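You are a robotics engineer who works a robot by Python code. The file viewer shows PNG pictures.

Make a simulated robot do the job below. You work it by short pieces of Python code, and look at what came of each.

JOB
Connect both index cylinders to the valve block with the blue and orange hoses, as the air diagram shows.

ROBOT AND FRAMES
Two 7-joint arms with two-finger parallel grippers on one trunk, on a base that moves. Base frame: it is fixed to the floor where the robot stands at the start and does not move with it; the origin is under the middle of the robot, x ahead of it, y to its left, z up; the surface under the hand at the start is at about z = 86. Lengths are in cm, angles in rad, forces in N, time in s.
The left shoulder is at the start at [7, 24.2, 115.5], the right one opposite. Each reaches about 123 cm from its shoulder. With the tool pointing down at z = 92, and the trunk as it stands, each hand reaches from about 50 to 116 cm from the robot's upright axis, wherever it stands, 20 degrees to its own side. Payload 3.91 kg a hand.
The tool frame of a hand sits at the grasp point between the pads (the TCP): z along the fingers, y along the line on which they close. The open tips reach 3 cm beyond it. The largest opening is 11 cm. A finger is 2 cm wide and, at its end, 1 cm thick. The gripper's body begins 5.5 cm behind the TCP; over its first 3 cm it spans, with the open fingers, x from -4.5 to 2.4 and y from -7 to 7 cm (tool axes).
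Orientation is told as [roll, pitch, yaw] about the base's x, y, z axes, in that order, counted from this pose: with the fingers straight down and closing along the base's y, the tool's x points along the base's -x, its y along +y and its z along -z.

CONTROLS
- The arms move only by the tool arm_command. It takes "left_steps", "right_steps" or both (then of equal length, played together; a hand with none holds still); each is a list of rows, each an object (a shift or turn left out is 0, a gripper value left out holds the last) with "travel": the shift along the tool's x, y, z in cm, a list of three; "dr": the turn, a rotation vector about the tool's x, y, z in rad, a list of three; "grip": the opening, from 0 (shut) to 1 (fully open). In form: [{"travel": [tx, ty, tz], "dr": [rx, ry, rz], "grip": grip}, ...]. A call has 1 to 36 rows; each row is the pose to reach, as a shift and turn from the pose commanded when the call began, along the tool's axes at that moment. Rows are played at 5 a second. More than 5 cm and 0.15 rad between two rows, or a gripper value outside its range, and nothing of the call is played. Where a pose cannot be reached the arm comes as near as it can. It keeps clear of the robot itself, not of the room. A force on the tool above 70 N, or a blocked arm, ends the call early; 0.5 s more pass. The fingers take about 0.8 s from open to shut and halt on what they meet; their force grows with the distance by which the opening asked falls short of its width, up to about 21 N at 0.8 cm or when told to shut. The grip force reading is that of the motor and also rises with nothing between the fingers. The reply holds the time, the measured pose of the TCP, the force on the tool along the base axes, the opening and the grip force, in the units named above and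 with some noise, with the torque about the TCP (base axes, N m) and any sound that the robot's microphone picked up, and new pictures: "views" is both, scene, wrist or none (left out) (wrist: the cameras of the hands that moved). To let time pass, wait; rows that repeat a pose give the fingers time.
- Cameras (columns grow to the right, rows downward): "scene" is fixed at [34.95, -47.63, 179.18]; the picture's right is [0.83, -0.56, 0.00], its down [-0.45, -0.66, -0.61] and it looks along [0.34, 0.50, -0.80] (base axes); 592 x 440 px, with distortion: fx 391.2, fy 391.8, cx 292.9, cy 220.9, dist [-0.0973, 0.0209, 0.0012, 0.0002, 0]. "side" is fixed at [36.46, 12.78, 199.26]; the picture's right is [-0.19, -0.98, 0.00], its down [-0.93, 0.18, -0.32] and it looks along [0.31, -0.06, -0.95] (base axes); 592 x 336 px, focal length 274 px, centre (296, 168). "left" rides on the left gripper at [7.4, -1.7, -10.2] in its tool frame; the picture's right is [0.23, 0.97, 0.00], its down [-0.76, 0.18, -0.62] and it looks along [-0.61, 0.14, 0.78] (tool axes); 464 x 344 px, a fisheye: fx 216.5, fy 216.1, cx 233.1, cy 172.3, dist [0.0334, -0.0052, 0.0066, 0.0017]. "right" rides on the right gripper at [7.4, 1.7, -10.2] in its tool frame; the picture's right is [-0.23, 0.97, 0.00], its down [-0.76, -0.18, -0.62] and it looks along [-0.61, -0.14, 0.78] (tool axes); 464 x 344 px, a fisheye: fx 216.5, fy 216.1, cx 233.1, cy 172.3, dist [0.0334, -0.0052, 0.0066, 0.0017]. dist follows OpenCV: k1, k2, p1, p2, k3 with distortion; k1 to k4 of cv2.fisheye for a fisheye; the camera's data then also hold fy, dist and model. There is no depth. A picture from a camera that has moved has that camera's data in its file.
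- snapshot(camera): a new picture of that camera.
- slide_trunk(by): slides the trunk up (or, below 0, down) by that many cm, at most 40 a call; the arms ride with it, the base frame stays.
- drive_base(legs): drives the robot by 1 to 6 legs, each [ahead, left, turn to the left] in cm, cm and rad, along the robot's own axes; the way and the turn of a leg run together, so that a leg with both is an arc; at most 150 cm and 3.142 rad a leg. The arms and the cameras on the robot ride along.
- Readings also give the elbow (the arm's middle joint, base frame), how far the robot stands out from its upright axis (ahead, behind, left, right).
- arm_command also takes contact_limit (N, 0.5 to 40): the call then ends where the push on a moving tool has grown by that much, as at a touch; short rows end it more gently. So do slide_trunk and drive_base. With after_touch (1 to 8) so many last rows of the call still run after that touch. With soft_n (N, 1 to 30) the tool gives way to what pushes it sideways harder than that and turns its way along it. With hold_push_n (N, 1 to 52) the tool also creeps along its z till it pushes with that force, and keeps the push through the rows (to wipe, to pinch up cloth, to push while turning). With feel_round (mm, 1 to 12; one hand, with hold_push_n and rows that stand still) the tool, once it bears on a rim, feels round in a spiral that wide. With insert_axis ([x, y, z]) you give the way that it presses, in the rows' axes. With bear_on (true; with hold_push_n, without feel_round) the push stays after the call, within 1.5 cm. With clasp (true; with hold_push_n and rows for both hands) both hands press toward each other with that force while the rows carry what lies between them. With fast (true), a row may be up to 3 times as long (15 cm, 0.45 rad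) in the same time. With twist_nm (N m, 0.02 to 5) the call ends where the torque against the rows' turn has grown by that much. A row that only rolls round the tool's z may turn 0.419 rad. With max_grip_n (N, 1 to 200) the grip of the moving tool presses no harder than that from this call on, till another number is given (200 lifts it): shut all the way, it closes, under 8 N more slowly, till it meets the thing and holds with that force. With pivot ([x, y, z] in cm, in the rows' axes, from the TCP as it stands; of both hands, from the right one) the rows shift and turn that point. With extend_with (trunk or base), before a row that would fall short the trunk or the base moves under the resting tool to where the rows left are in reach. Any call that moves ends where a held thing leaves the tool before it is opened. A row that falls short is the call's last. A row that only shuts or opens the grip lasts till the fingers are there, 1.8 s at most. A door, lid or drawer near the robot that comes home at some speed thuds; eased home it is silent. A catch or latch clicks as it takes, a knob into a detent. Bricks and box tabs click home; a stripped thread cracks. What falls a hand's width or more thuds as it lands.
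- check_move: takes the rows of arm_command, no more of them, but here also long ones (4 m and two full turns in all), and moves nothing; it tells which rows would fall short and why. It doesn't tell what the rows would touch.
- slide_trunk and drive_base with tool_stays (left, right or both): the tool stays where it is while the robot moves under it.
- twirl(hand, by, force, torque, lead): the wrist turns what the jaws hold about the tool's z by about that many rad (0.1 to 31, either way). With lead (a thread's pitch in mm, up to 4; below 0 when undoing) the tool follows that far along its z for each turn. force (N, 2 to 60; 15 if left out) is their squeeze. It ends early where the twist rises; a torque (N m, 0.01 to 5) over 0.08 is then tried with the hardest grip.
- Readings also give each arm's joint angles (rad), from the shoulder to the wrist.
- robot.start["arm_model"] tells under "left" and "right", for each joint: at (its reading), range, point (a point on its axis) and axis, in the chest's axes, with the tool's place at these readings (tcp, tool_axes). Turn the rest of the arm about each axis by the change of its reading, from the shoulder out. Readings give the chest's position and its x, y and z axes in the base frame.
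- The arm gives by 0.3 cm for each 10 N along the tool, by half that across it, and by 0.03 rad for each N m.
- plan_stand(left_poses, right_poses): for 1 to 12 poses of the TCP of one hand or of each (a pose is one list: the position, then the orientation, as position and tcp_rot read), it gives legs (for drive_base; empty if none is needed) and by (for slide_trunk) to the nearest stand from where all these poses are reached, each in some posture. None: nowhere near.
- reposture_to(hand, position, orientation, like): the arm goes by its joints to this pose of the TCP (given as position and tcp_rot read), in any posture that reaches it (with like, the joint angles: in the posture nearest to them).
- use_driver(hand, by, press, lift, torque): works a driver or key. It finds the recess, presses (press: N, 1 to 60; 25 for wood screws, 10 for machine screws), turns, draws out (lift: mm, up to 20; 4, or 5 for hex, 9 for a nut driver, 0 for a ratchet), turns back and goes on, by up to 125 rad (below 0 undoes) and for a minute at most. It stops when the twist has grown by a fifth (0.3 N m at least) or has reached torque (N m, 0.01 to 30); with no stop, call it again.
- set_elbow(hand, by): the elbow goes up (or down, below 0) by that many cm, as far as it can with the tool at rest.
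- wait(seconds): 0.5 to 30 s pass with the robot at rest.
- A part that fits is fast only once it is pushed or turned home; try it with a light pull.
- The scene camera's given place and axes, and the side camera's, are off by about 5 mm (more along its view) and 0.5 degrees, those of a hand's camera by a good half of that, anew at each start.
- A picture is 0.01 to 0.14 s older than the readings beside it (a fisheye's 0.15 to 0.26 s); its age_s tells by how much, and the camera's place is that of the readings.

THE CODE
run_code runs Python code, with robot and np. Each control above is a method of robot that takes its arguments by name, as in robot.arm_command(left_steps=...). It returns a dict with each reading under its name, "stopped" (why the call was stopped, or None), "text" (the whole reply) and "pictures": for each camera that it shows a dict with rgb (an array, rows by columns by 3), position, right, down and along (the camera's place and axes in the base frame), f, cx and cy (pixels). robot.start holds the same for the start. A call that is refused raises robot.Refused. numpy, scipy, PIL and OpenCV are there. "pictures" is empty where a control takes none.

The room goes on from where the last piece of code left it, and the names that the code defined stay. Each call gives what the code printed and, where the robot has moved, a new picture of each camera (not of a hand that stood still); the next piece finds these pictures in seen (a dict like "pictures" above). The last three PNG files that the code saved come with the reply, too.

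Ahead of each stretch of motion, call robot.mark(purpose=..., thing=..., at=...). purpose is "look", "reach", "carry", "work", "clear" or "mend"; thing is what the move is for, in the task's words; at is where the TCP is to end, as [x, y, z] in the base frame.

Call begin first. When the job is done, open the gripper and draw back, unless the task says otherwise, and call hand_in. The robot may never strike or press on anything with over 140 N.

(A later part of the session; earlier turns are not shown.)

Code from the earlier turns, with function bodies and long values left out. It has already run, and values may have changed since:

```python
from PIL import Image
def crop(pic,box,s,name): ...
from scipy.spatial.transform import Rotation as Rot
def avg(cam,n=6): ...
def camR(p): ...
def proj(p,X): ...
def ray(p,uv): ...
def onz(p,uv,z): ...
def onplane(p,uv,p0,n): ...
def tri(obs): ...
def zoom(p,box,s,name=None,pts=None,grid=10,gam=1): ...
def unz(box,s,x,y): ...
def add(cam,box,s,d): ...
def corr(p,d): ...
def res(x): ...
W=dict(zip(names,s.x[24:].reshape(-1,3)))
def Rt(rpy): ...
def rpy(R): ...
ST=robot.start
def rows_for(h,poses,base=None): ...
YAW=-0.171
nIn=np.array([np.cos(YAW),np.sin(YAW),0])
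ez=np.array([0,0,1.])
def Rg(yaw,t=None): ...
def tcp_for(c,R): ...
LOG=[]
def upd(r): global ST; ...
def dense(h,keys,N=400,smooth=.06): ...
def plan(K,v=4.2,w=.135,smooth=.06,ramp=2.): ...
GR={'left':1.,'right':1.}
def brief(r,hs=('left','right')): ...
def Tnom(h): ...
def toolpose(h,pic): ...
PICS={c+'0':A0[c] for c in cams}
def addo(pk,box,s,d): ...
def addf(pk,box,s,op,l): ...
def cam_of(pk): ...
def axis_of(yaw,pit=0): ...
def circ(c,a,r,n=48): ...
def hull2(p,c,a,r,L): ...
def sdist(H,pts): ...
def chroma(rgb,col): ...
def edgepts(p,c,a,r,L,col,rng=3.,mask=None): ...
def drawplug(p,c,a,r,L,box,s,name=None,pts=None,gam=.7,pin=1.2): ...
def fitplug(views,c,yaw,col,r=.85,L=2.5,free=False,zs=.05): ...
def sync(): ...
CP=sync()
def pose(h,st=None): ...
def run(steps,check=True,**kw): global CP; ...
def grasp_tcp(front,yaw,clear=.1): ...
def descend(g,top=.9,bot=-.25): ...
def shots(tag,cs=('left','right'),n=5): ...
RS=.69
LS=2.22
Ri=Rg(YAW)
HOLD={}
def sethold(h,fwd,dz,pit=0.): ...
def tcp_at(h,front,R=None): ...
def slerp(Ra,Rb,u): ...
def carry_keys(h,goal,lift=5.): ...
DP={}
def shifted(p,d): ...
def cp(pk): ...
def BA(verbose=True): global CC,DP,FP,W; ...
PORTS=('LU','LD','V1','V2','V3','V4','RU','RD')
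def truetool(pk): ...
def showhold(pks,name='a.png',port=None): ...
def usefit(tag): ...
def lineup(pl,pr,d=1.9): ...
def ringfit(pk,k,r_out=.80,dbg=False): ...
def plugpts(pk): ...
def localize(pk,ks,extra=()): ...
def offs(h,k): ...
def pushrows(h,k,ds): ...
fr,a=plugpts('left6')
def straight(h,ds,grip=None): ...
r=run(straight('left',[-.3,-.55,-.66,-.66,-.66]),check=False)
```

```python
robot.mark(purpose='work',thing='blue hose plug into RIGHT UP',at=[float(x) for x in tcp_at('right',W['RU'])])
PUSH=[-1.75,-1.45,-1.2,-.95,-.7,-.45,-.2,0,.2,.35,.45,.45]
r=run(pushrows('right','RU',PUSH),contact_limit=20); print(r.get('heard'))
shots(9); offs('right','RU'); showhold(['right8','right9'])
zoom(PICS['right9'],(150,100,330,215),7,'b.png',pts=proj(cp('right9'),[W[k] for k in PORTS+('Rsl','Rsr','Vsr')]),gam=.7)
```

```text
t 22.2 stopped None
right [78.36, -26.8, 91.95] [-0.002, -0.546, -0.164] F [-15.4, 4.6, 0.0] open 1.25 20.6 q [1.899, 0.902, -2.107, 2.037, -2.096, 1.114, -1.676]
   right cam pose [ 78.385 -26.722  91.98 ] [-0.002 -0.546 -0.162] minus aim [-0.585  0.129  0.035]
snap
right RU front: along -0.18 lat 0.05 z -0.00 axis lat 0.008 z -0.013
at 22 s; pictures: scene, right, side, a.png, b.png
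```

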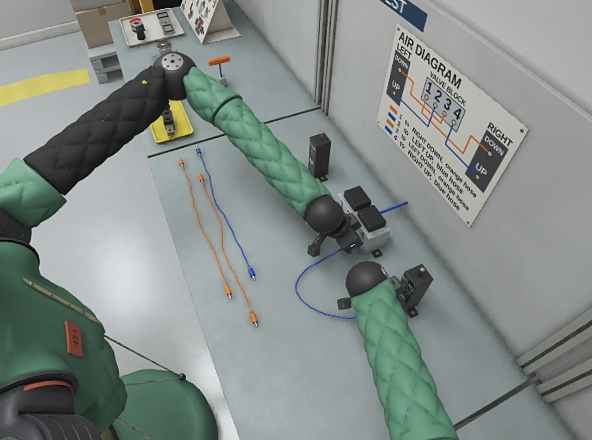

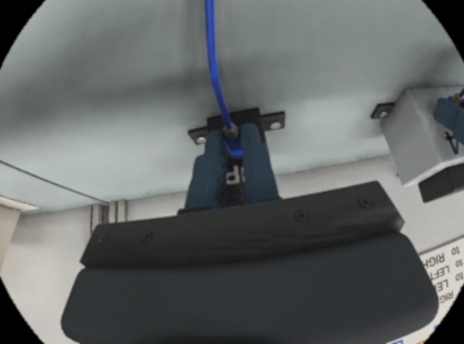

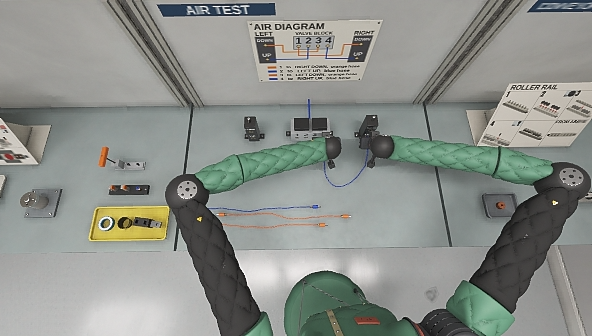

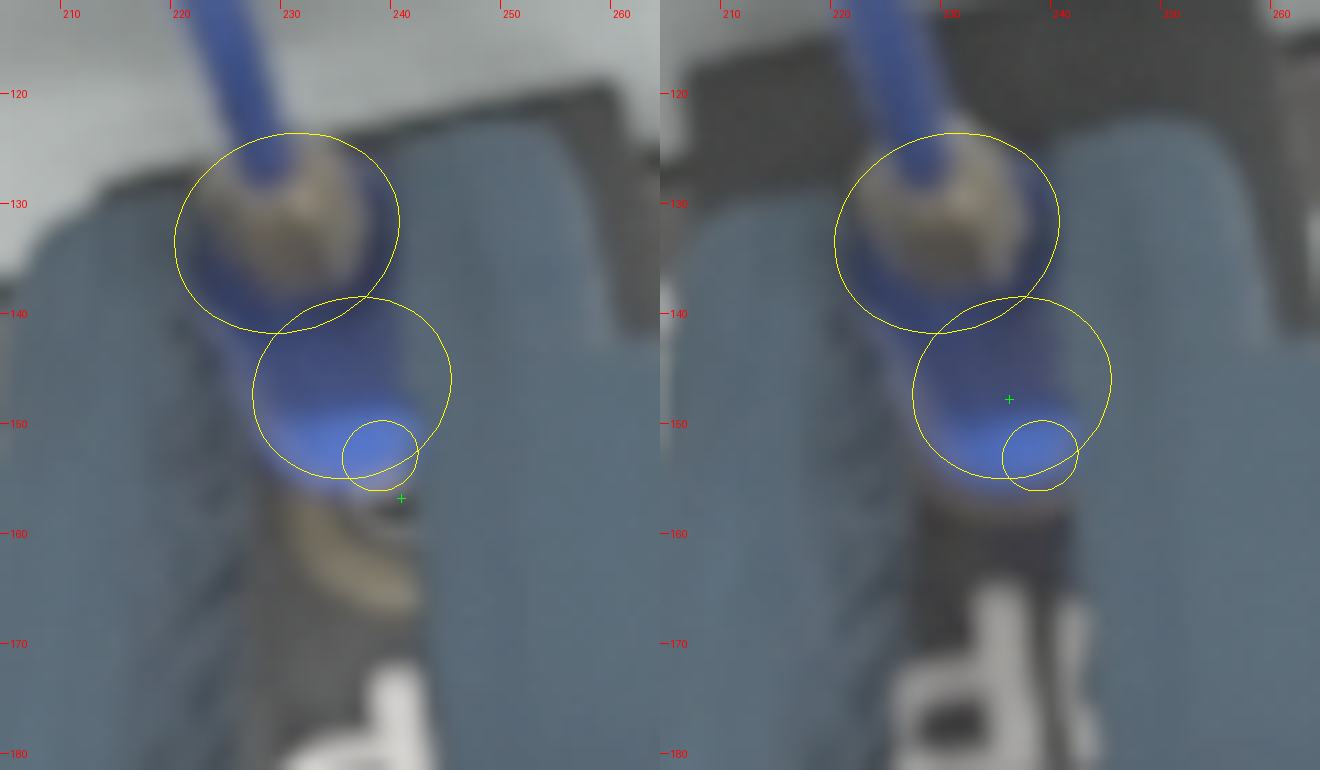

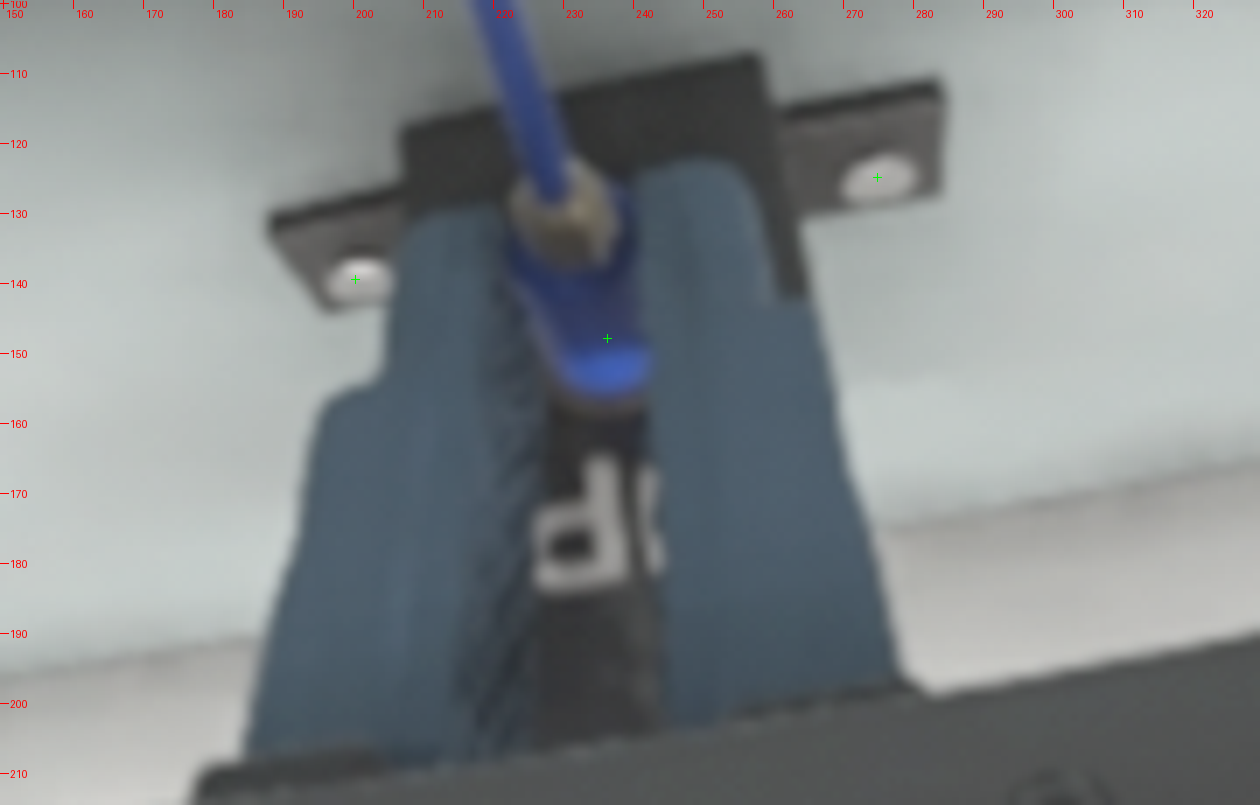

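```python
robot.mark(purpose='work',thing='light pull on the plug in RIGHT UP',at=[float(x) for x in CP['right'][0]])
r=run(straight('right',[-.35,-.65,-.82,-.82,-.82]),check=False); offs('right','RU'); print(r.get('heard'))
shots(10,('scene','side'))
PLUG={}
for k in ('B2L','B2R','O1L','O1R','O2L','O2R'):
    c=W[k].copy(); c[2]=86.75
    vs=['scene0','left0']+(['side0'] if k!='B2L' else [])
    if k=='O2R': vs.remove('left0')
    x,E,e=fitplug([cp(v) for v in vs],c,YAW+np.pi/2*(1 if k[2]=='L' else -1),k[0],r=RS,L=LS,zs=.1); PLUG[k]=x; print(k,x,round(e,2),[len(q) for q in E])
zoom(PICS['scene10'],(165,135,365,395),4,'a.png',pts=proj(cp('scene10'),[v[:3] for v in PLUG.values()]))
```

```text
t 23.3 stopped None
right [78.32, -26.79, 91.9] [-0.002, -0.56, -0.166] F [4.6, 0.2, -1.0] open 1.25 20.5 q [1.897, 0.906, -2.105, 2.047, -2.122, 1.119, -1.656]
   right cam pose [ 78.219 -26.917  91.95 ] [-0.003 -0.562 -0.167] minus aim [ 0.642 -0.335 -0.03 ]
right RU front: along -0.27 lat -0.20 z 0.01 axis lat 0.002 z 0.003
None
B2L [64.08  51.067 86.641  1.406  0.69   2.22 ] 0.48 [11, 19]
B2R [55.5    1.466 87.008 -1.737  0.69   2.22 ] 0.54 [18, 22, 11]
O1L [59.405 39.463 86.609  1.392  0.69   2.22 ] 0.42 [12, 22, 12]
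O1R [49.455 -9.936 86.839 -1.778  0.69   2.22 ] 0.34 [20, 20, 11]
O2L [57.008 49.642 86.668  1.397  0.69   2.22 ] 0.43 [11, 20, 12]
O2R [47.754  0.17  86.881 -1.752  0.69   2.22 ] 0.48 [18, 13]
at 23 s; pictures: scene, side, a.png
```

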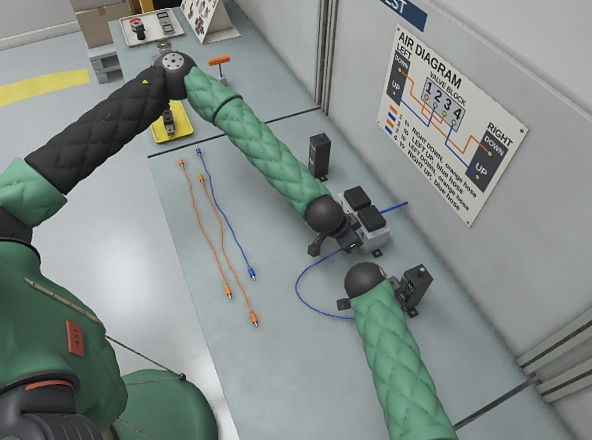

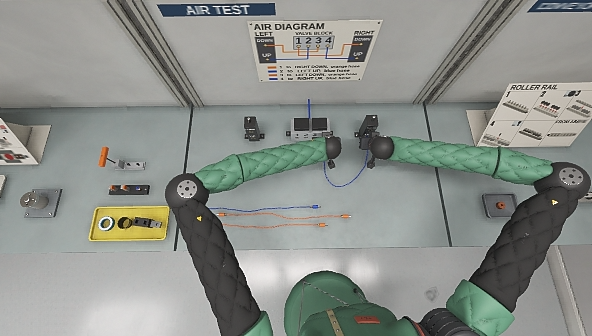

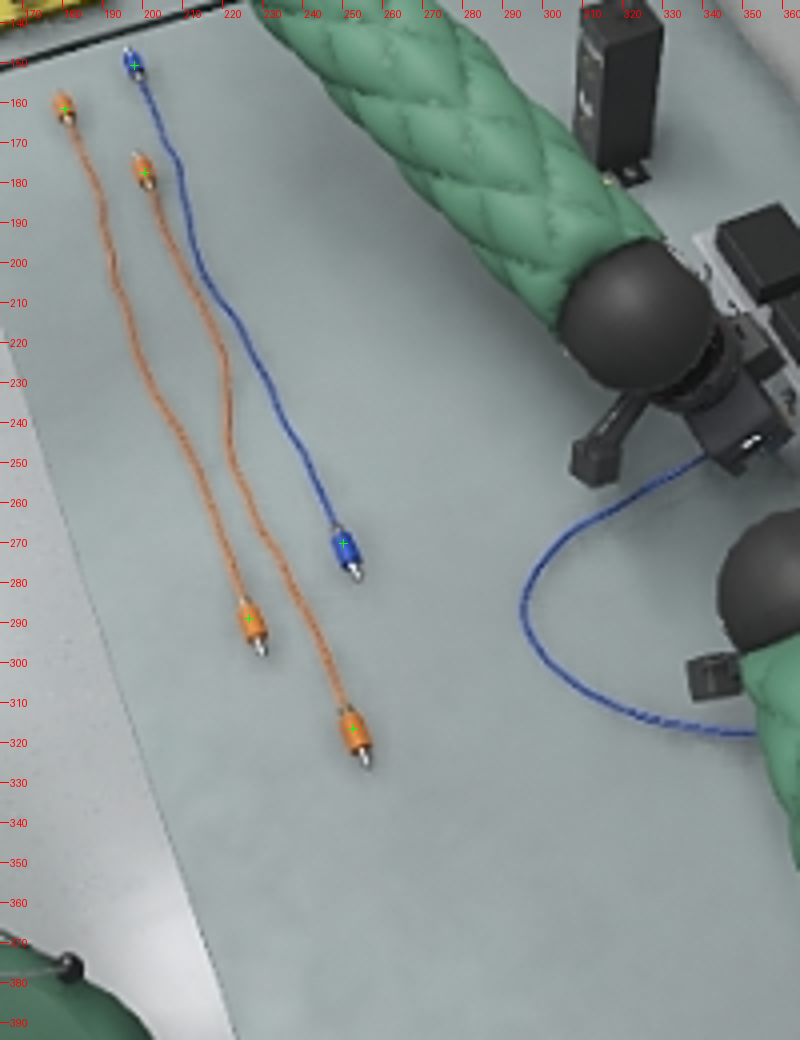

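```python
ZG=89.12; FWD=2.7
def grasp_of(x):
    a=axis_of(x[3]); p=x[:3]+a*LS/2-FWD*a; p[2]=ZG; return p,Rg(x[3])
def release(op=.24):
    robot.mark(purpose='clear',thing='the seated hose plugs',at=[float(x) for x in CP['left'][0]-3*nIn+5*ez])
    st={h+'_steps':rows_for(h,[(CP[h][0],CP[h][1],op)]*2) for h in ('left','right')}
    for h in ('left','right'): GR[h]=op
    return st
def leave_keys(h,goal,Rgoal,op=.36,zc=98.5,lead=0.):
    p0,Ra=CP[h]; p1=p0-1.2*nIn+2.2*ez; p2=p0-4.5*nIn+5.5*ez; y0=rpy(Ra)[2]; y1=rpy(Rgoal)[2]
    ks=[(.08,p1,Ra,None),(.2,p2,Ra,GR[h])]
    for u in (.35,.5,.65,.8):
        s=(u-.2)/.8; s=s+lead*s*(1-s); p=p2+(goal-p2)*s; p[2]=max(zc,p[2]) if u<.7 else max(goal[2]+2.5,p[2])
        ks.append((u,p,Rg(y0+(y1-y0)*(u-.2)/.8),GR[h]+(op-GR[h])*s))
    ks.append((1,goal,Rgoal,op)); return ks
def go_next(kl,kr,thing):
    st=release(); gl,gr=grasp_of(PLUG[kl]),grasp_of(PLUG[kr])
    r=run(st,check=False)
    pl=gl[0]-4*gl[1][:,2]; pr=gr[0]-4*gr[1][:,2]
    mv=plan({'left':leave_keys('left',pl,gl[1],lead=.3),'right':leave_keys('right',pr,gr[1])},v=4.2,w=.13,smooth=.035,ramp=2.5)
    print(len(mv['left_steps']))
    robot.mark(purpose='reach',thing=thing,at=[float(x) for x in pl])
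    return run(mv)
r=go_next('B2L','B2R','both plugs of the second blue hose')
shots(11)
def refit(tag,kl,kr,name='a.png'):
    ims=[]
    for h,k in (('left',kl),('right',kr)):
        p=cp(h+str(tag)); x=PLUG[k].copy(); x[2]=86.69
        # first guess from the colour blob near the prediction
        u=proj(p,x[:3])[0]; x,E,e=fitplug([p],x[:3],x[3],k[0],r=RS,L=LS,zs=.005)
        x,E,e=fitplug([p],x[:3],x[3],k[0],r=RS,L=LS,zs=.005)
        print(k,x,'was',PLUG[k][:4],round(e,2),len(E[0])); NEW[k]=x; u=proj(p,x[:3])[0].astype(int)
        ims.append(np.array(drawplug(p,x[:3],axis_of(x[3]),RS,LS,(u[0]-32,u[1]-32,u[0]+32,u[1]+32),10,pts=E[0])))
    Image.fromarray(np.hstack(ims)).save(name)
NEW={}
refit(11,'B2L','B2R')
```

```text
t 25.2 stopped None
left [81.74, -7.92, 91.83] [-0.001, -0.556, -0.168] F [-0.5, -0.7, -0.9] open 2.64 0.1 q [1.759, 0.36, -1.923, 1.792, 1.093, -1.115, 1.442]
right [78.31, -26.8, 91.92] [0.002, -0.561, -0.168] F [-0.7, 0.1, 0.0] open 2.67 0.0 q [1.895, 0.904, -2.103, 2.044, -2.119, 1.117, -1.658]
   left cam pose [81.74  -7.907 91.89 ] [-0.    -0.558 -0.17 ] minus aim [-0.111  0.032  0.106]
   right cam pose [ 78.196 -26.922  91.973] [-0.001 -0.561 -0.168] minus aim [-0.023 -0.005  0.022]
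18
t 30.2 stopped None
left [63.75, 47.48, 92.46] [0.0, -0.556, 1.404] F [0.3, -0.8, 0.2] open 3.95 0.1 q [1.929, 1.201, -2.107, 2.155, 1.157, -1.723, 2.346]
right [56.12, 5.5, 92.51] [0.002, -0.566, -1.74] F [0.0, 0.1, 0.3] open 3.97 0.1 q [1.822, 0.201, -1.932, 1.972, -1.3, 1.735, 0.288]
   left cam pose [63.758 47.47  92.306] [ 0.001 -0.558  1.402] minus aim [ 0.286  0.062 -0.206]
   right cam pose [55.957  5.415 92.295] [ 0.004 -0.567 -1.739] minus aim [-0.156  0.291 -0.218]
B2L [63.985 50.734 86.689  1.413  0.687  2.22 ] was [64.08  51.067 86.641  1.406] 0.73 54
B2R [55.426  1.255 86.689 -1.75   0.68   2.22 ] was [55.5    1.466 87.008 -1.737] 0.84 51
at 30 s; pictures: scene, right, left, side, a.png
```

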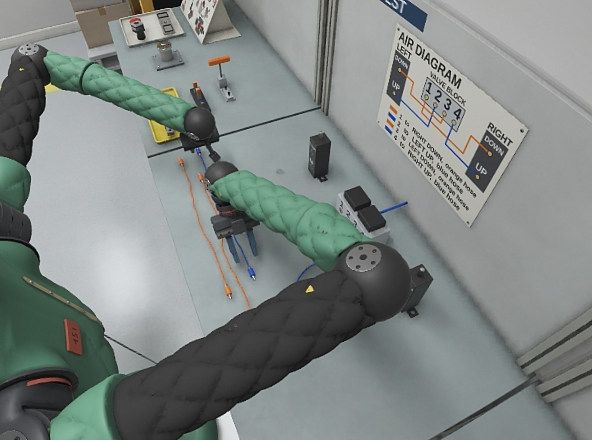

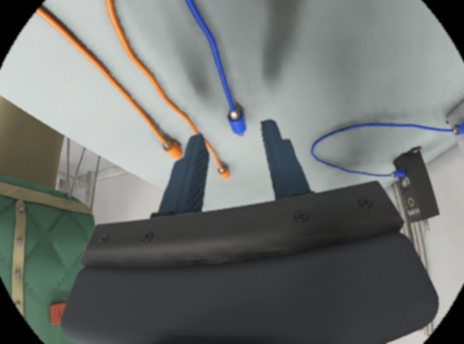

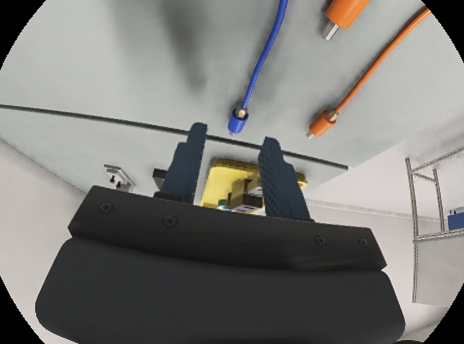

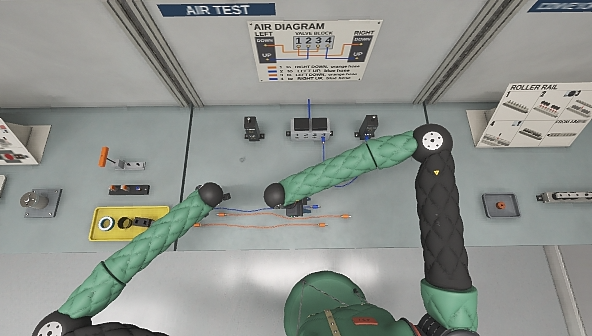

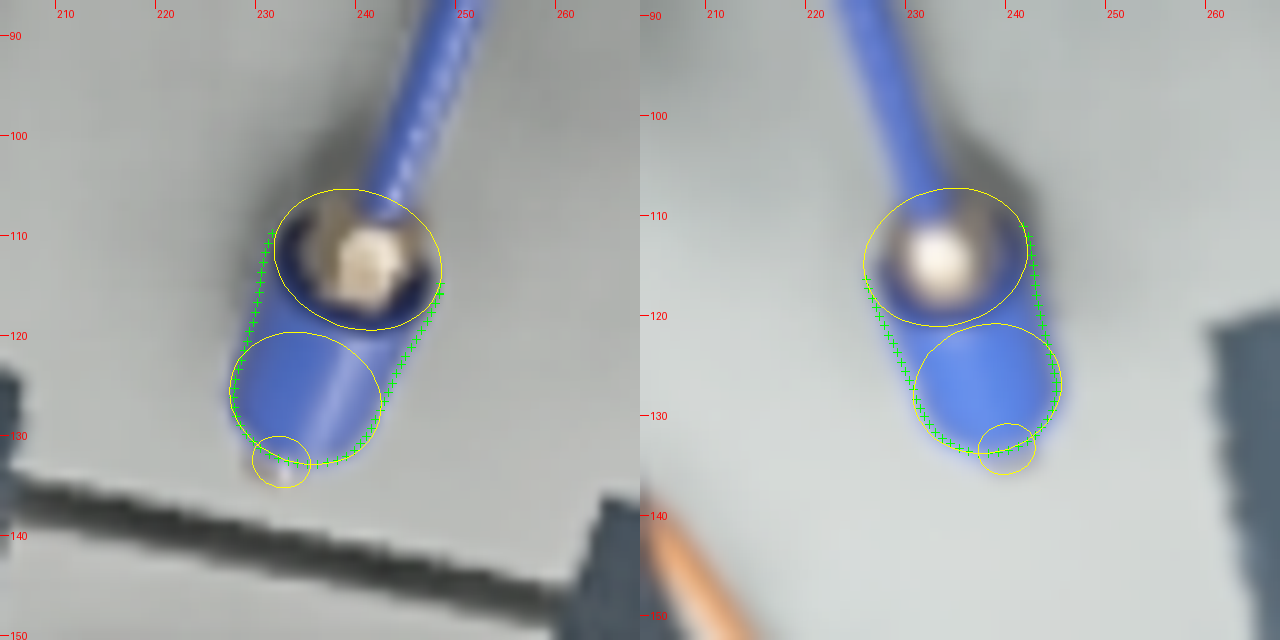

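```python
def fuse(h,aim=None):
    ps=[toolpose(h,robot.snapshot(camera=h)['pictures'][h]),pose(h,ST)]
    p=np.mean([q[0] for q in ps]+([aim] if aim is not None else []),0); return p,slerp(ps[0][1],ps[1][1],.5)
def run(steps,check=True,free=True,**kw):
    if check:
        t=robot.check_move(**steps)['text']
        if 'every row is in reach' not in t: print(t); raise RuntimeError('not in reach')
    old=dict(CP)
    r=upd(robot.arm_command(**steps,**kw)); LOG.append(r); brief(r,[k[:-6] for k in steps])
    if r.get('heard'): print('HEARD',r['heard'])
    for h in ('left','right'):
        v=steps.get(h+'_steps')
        aim=old[h][0]+old[h][1]@np.array(v[-1]['travel']) if v else old[h][0]
        ok=r['stopped'] is None and np.linalg.norm(r[h+'_force'])<3 and free
        CP[h]=fuse(h,aim if ok else None)
        if v:
            if 'grip' in v[-1]: GR[h]=v[-1]['grip']
            print('  ',h,'fused',CP[h][0],rpy(CP[h][1]),'minus aim',CP[h][0]-aim)
    return r
def shots(tag,cs=('left','right'),n=5):
    for c in cs:
        pk=c+str(tag); PICS[pk]=avg(c,n)
        if c in CP:
            t,Rc=Tnom(c); p,R=CP[c]; R0c=camR(PICS[pk]); R1c=Rc@R.T
            DP[pk]=np.r_[p+R@t-PICS[pk]['position'],Rot.from_matrix(R1c.T@R0c).as_rotvec()]
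CP['left']=fuse('left',CP['left'][0]-[.286,.062,-.206]); CP['right']=fuse('right',CP['right'][0]-[-.156,.291,-.218]); print(CP['left'][0],CP['right'][0])
shots(11); print(truetool('left11')[0],rpy(truetool('left11')[1]),rpy(CP['left'][1]))
refit(11,'B2L','B2R','b.png')
def pick(kl,kr,thing):
    g={'left':grasp_of(NEW[kl]),'right':grasp_of(NEW[kr])}
    st=plan({h:[(1,g[h][0]+.6*ez,g[h][1],.28)] for h in g},v=1.5,ramp=.8)
    for h in g: st[h+'_steps']+=rows_for(h,[(g[h][0]+d*ez,g[h][1],.28) for d in (.3,.1,0)])
    robot.mark(purpose='reach',thing=thing,at=[float(x) for x in g['left'][0]])
    r=run(st,contact_limit=3)
    if r['stopped'] and min(CP[h][0][2] for h in g)>ZG+.25: raise RuntimeError('early touch')
    return g
g=pick('B2L','B2R','both plugs of the second blue hose')
shots(12); PLUG.update(NEW); refit(12,'B2L','B2R')
for h,k in (('left','B2L'),('right','B2R')):
    a=axis_of(NEW[k][3]); d=NEW[k][:3]+a*LS/2-CP[h][0]; print(h,'fwd',d@a,'lat',d@CP[h][1][:,1],'dz',d[2])
```

```text
[63.66  47.452 92.426] [56.063  5.346 92.439]
[63.66  47.452 92.426] [ 0.001 -0.557  1.403] [ 0.001 -0.557  1.403]
B2L [63.892 50.911 86.69   1.407  0.688  2.22 ] was [64.08  51.067 86.641  1.406] 0.71 53
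B2R [55.461  0.94  86.689 -1.75   0.685  2.22 ] was [55.5    1.466 87.008 -1.737] 0.74 50
t 33.2 stopped stopped in row 7 (left hand): the force on the tool changed by as much as was asked; the commanded pose now lies on the row's line, as far along as the tool got
left [63.63, 49.18, 88.98] [0.0, -0.561, 1.405] F [-1.1, 1.0, 1.5] open 3.02 0.1 q [1.88, 1.222, -2.122, 2.136, 1.101, -1.681, 2.337]
right [55.81, 2.38, 89.21] [-0.005, -0.553, -1.745] F [-0.3, -0.4, -0.8] open 3.02 0.1 q [1.789, 0.253, -1.969, 2.012, -1.36, 1.698, 0.291]
   left fused [63.692 49.145 89.023] [ 0.001 -0.561  1.405] minus aim [ 0.059 -0.197 -0.097]
   right fused [55.847  2.37  89.11 ] [-0.006 -0.553 -1.745] minus aim [ 0.102 -0.134 -0.01 ]
B2L [64.034 50.847 86.69   1.413  0.689  2.22 ] was [63.892 50.911 86.69   1.407] 0.77 58
B2R [55.449  1.224 86.689 -1.753  0.672  2.22 ] was [55.461  0.94  86.689 -1.75 ] 0.99 64
left fwd 2.8444669101714175 lat -0.04874613010743643 dz -2.3331193302922344
right fwd 2.3095239040473774 lat -0.18358812906567995 dz -2.4215267582368654
at 33 s; pictures: scene, right, left, side, b.png, a.png
```

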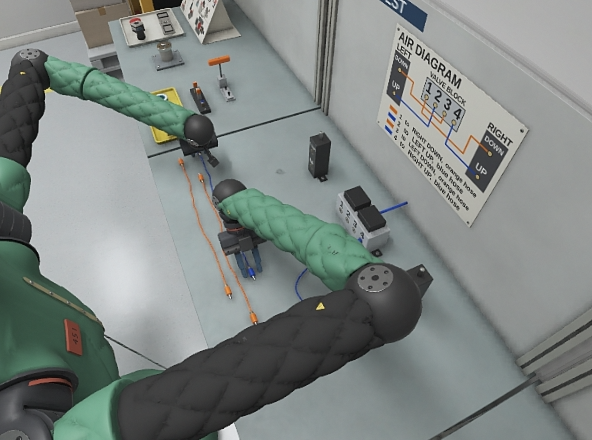

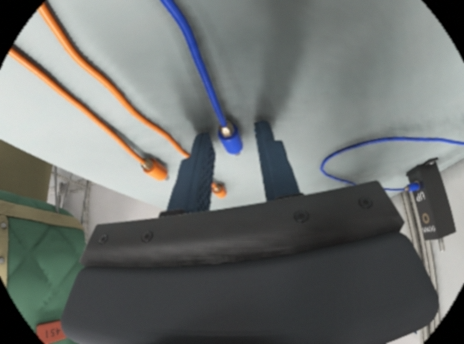

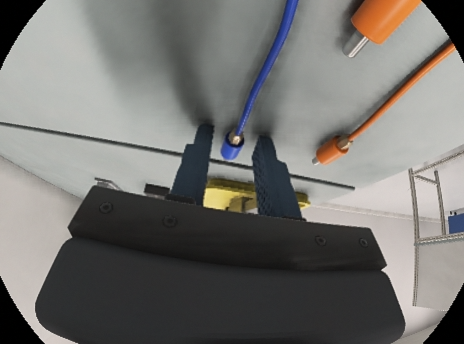

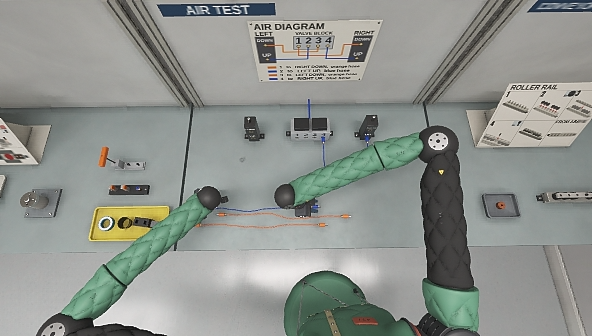

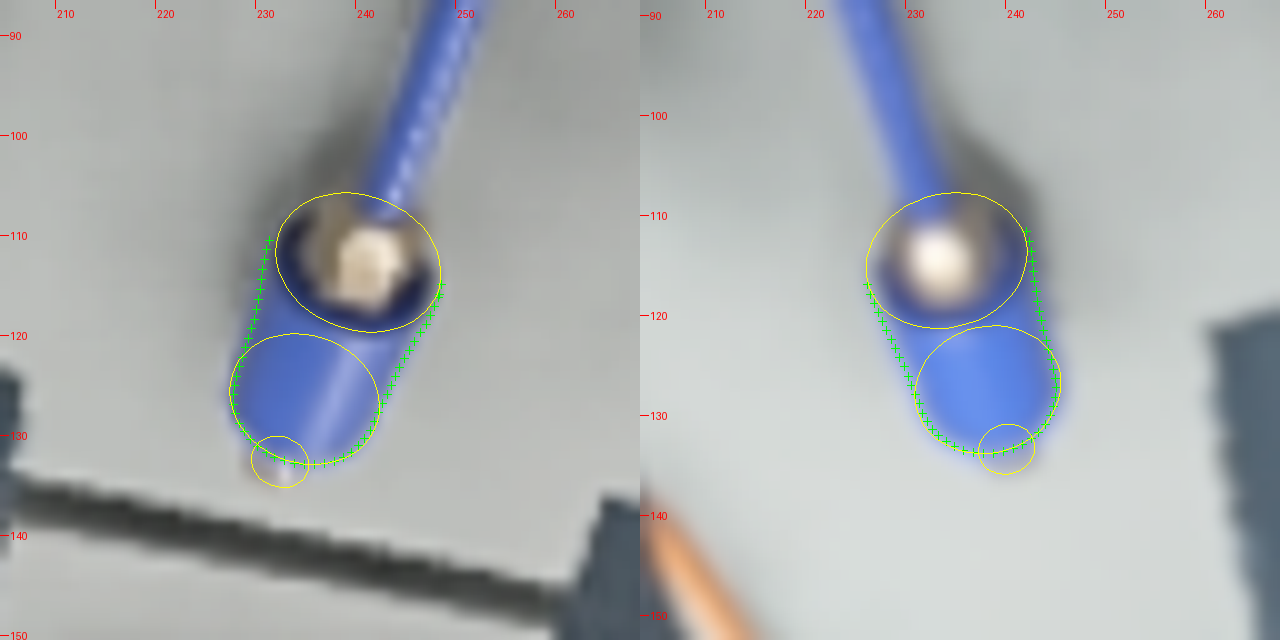

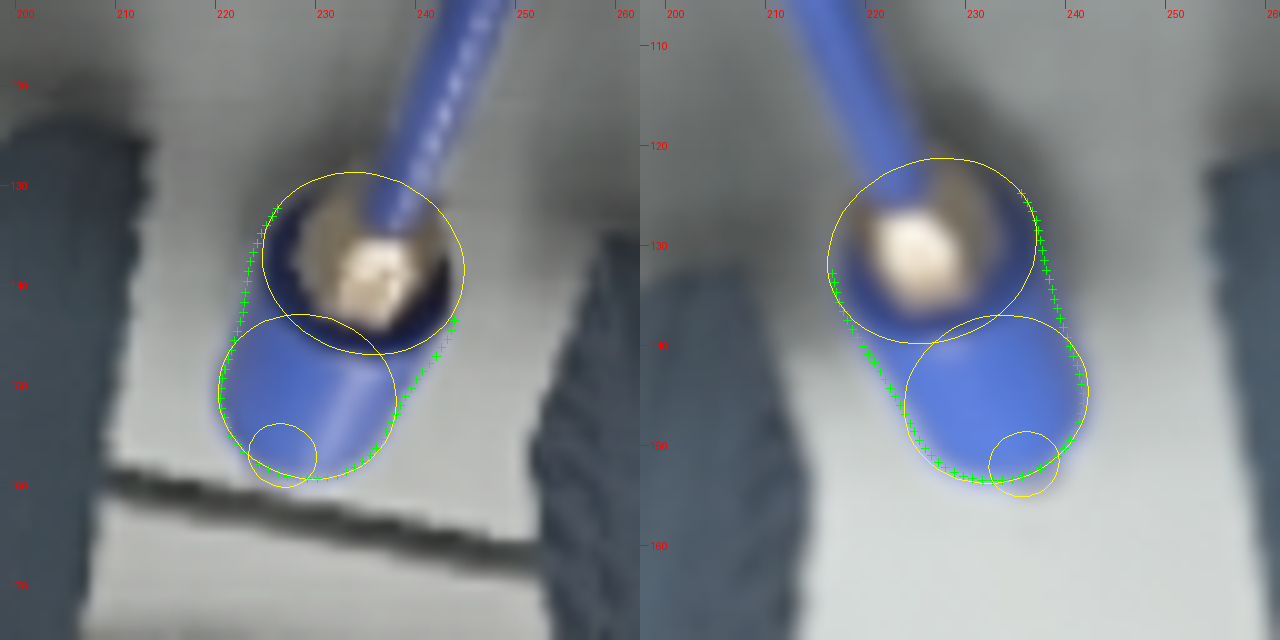

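```python
def shut(kl,kr,adj):
    st={}
    for h,k in (('left',kl),('right',kr)):
        p,R=CP[h]; a=axis_of(NEW[k][3]); d=NEW[k][:3]-p; y=R[:,1]
        q=p+adj[h][0]*a+adj[h][1]*ez+(d@y)*y
        st[h+'_steps']=rows_for(h,[(q,R,.22),(q,R,0),(q,R,0),(q,R,0)])
    return run(st,check=False)
def edge_front(pk,col):
    """row of the sleeve's front edge between the fingers"""
    C=chroma(PICS[pk]['rgb'],col); h=cam_of(pk); u0=231 if h=='left' else 235
    pr=C[144:168,u0-1:u0+2].mean(1); hi=pr[:12].max(); lo=pr[-4:].mean(); k=np.where(pr>(hi+lo)/2)[0][-1]
    return 144+k+(pr[k]-(hi+lo)/2)/(pr[k]-pr[k+1])
r=shut('B2L','B2R',{'left':(0,.04),'right':(-.28,-.06)})
shots(13)
for pk in ('left3','left13','right3','right13'): print(pk,edge_front(pk,'B'))
def fithold(pk,col,dz):
    h=cam_of(pk); v=edge_front(pk,col); p,R=truetool(pk); C=cp(pk); u0=231 if h=='left' else 235
    def f(fw):
        sethold(h,fw,dz); Q=proj(C,circ(p+R@HOLD[h][0],R@HOLD[h][1],RS,200)); Q=Q[(np.abs(Q[:,0]-u0)<1.5)]; return Q[:,1].max()-v
    from scipy.optimize import brentq
    fw=brentq(f,1.8,3.6); sethold(h,fw,dz); print(pk,'fwd',round(fw,2),'dz',dz)
fithold('left3','B',-2.42); fithold('right3','B',-2.46)
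fithold('left13','B',-2.39); fithold('right13','B',-2.44)
showhold(['left13','right13'])
```

```text
t 34.3 stopped None
left [63.62, 49.28, 89.11] [0.002, -0.561, 1.405] F [-0.1, 0.3, 0.4] open 1.23 21.1 q [1.88, 1.22, -2.121, 2.135, 1.103, -1.681, 2.335]
right [55.74, 2.75, 89.1] [-0.005, -0.554, -1.745] F [0.0, 0.2, 0.5] open 1.22 20.9 q [1.789, 0.246, -1.967, 2.011, -1.356, 1.7, 0.295]
   left fused [63.686 49.238 89.09 ] [ 0.001 -0.56   1.405] minus aim [-0.063  0.102  0.027]
   right fused [55.72   2.776 89.135] [-0.006 -0.555 -1.745] minus aim [-0.002  0.099  0.084]
left3 157.97861842105263
left13 159.58552631578948
right3 155.25405405405405
right13 153.68097014925374
left3 fwd 2.71 dz -2.42
right3 fwd 2.79 dz -2.46
left13 fwd 2.96 dz -2.39
right13 fwd 2.45 dz -2.44
at 34 s; pictures: scene, right, left, side, a.png
```

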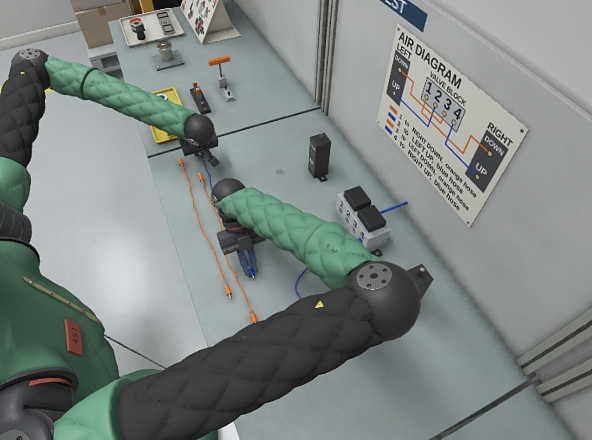

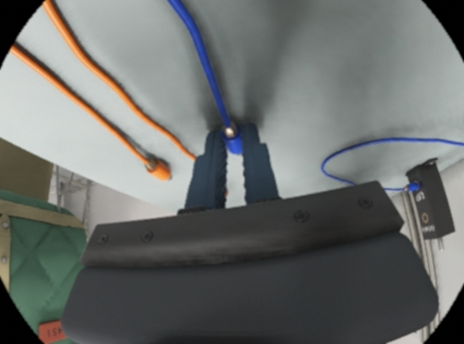

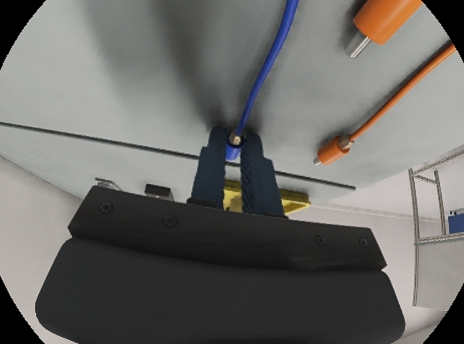

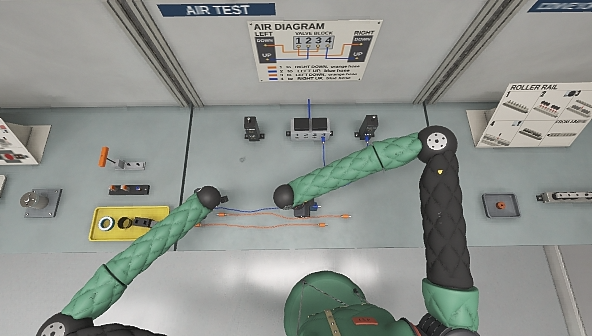

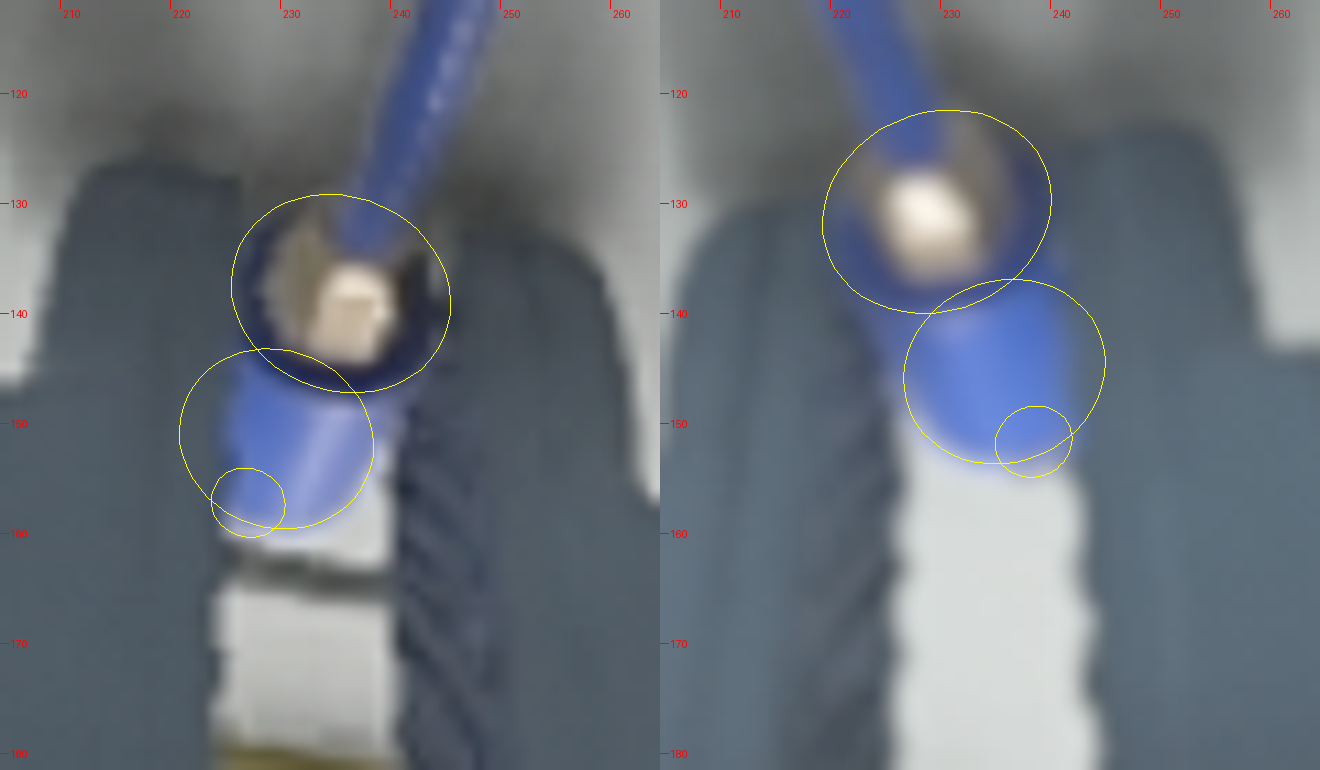

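```python
shots(13,('scene','side'),n=10)
p,R=CP['right']; fr=p+R@HOLD['right'][0]; a=R@HOLD['right'][1]
tips=[p+R@np.array([x,y,3]) for x in (-.95,.95) for y in (-.7,.7,-1.7,1.7)]
i1=drawplug(cp('scene13'),fr-a*LS/2,a,RS,LS,(232,250,272,290),16,pts=proj(cp('scene13'),tips))
i2=zoom(PICS['scene13'],(232,250,272,290),16,gam=.7)
Image.fromarray(np.hstack([np.array(i1),np.array(i2)])).save('a.png')
i1=drawplug(cp('side13'),fr-a*LS/2,a,RS,LS,(298,191,328,221),21,pts=proj(cp('side13'),tips))
i2=zoom(PICS['side13'],(298,191,328,221),21,gam=.7)
Image.fromarray(np.hstack([np.array(i1),np.array(i2)])).save('b.png')
```

```text
at 34 s; pictures: a.png, b.png
```

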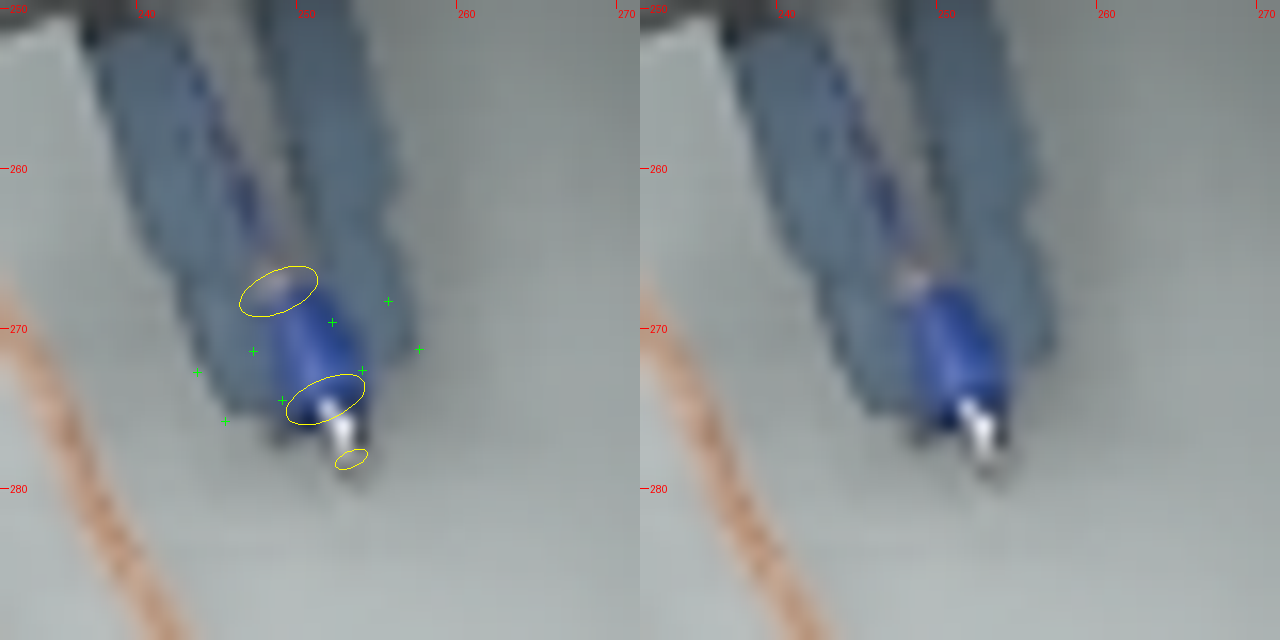

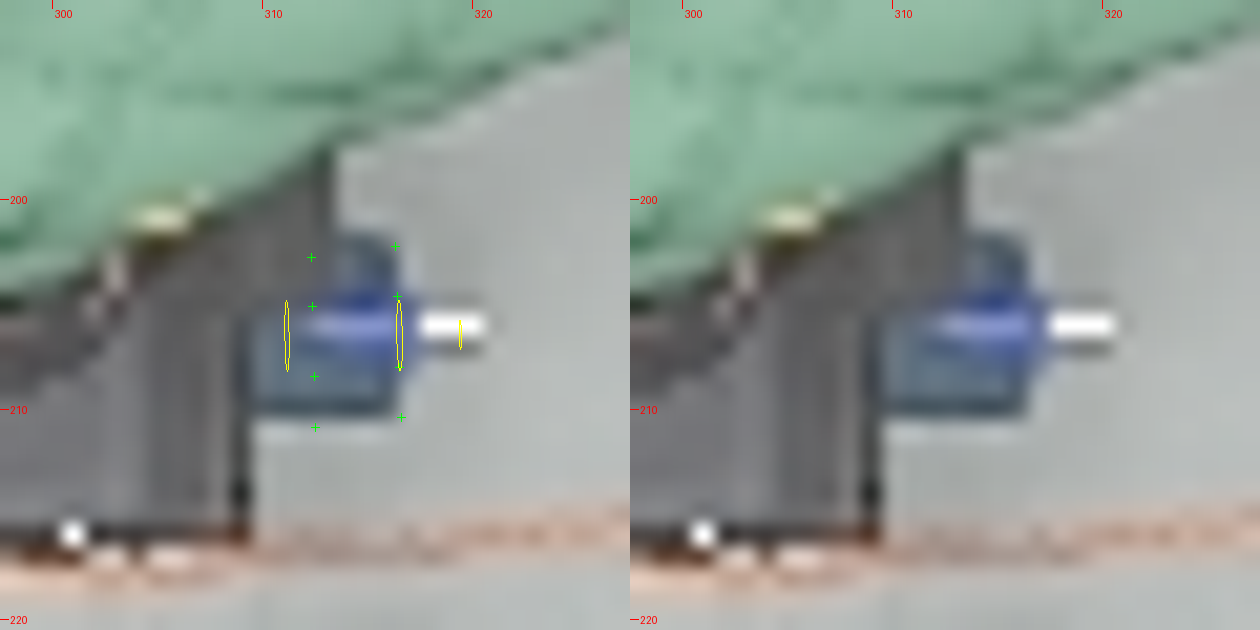

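```python
sethold('right',2.65,-2.48); sethold('left',2.93,-2.39)
def carry(pl,pr,d=2.1,lift=5.,pw=1.6):
    G={'left':tcp_at('left',W[pl]-d*nIn),'right':tcp_at('right',W[pr]-d*nIn)}
    P0={h:CP[h][0] for h in G}; mid0=(P0['left']+P0['right'])/2; mid1=(G['left']+G['right'])/2; K={}
    for h in G:
        y0=rpy(CP[h][1])[2]; ks=[]; pre=G[h]-2.5*nIn; zt=max(G[h][2]+.8,P0[h][2]+lift)
        for u in (.06,.14,.24,.36,.48,.6,.72,.86):
            s=max(0,(u-.04)/.82); m=mid0+(mid1-2.5*nIn-mid0)*s
            p=m+(P0[h]-mid0)+((G[h]-mid1)-(P0[h]-mid0))*s**pw
            p[2]=np.interp(u,[0,.06,.14,.36,.6,.86],[P0[h][2],P0[h][2]+1.5,P0[h][2]+3,zt,zt,G[h][2]+.15])
            ks.append((u,p,Rg(y0+(YAW-y0)*s**1.15),None))
        ks.append((1,G[h],Ri,None)); K[h]=ks
    st=plan(K,v=3.2,w=.115,smooth=.03,ramp=3); return st,G
st,G=carry('LU','V2'); print(len(st['left_steps']))
robot.mark(purpose='carry',thing='blue hose to LEFT UP and valve port 2',at=[float(x) for x in G['left']])
r=run(st)
def look(tag):
    shots(tag)
    for h,nm in (('left','a.png'),('right','b.png')):
        zoom(PICS[h+str(tag)],(130,100,340,215),6,nm,pts=proj(cp(h+str(tag)),[W[k] for k in PORTS+('Rsl','Rsr','Vsr','Lsl','Lsr')]),gam=.7)
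look(14)
```

```text
18
t 38.4 stopped None
left [84.78, 22.97, 92.0] [-0.004, -0.565, -0.167] F [-0.3, 0.0, -0.1] open 1.23 21.1 q [1.836, 0.846, -2.032, 1.894, 1.134, -0.929, 1.072]
right [81.19, -0.17, 91.89] [0.002, -0.558, -0.178] F [0.4, 0.1, -0.9] open 1.22 21.0 q [1.862, 0.412, -2.042, 1.861, -2.012, 1.203, -1.379]
   left fused [84.781 22.918 91.981] [-0.004 -0.564 -0.167] minus aim [0.012 0.136 0.098]
   right fused [81.11  -0.104 91.948] [ 0.001 -0.559 -0.177] minus aim [-0.03  -0.097 -0.016]
at 38 s; pictures: scene, right, left, side, a.png, b.png
```

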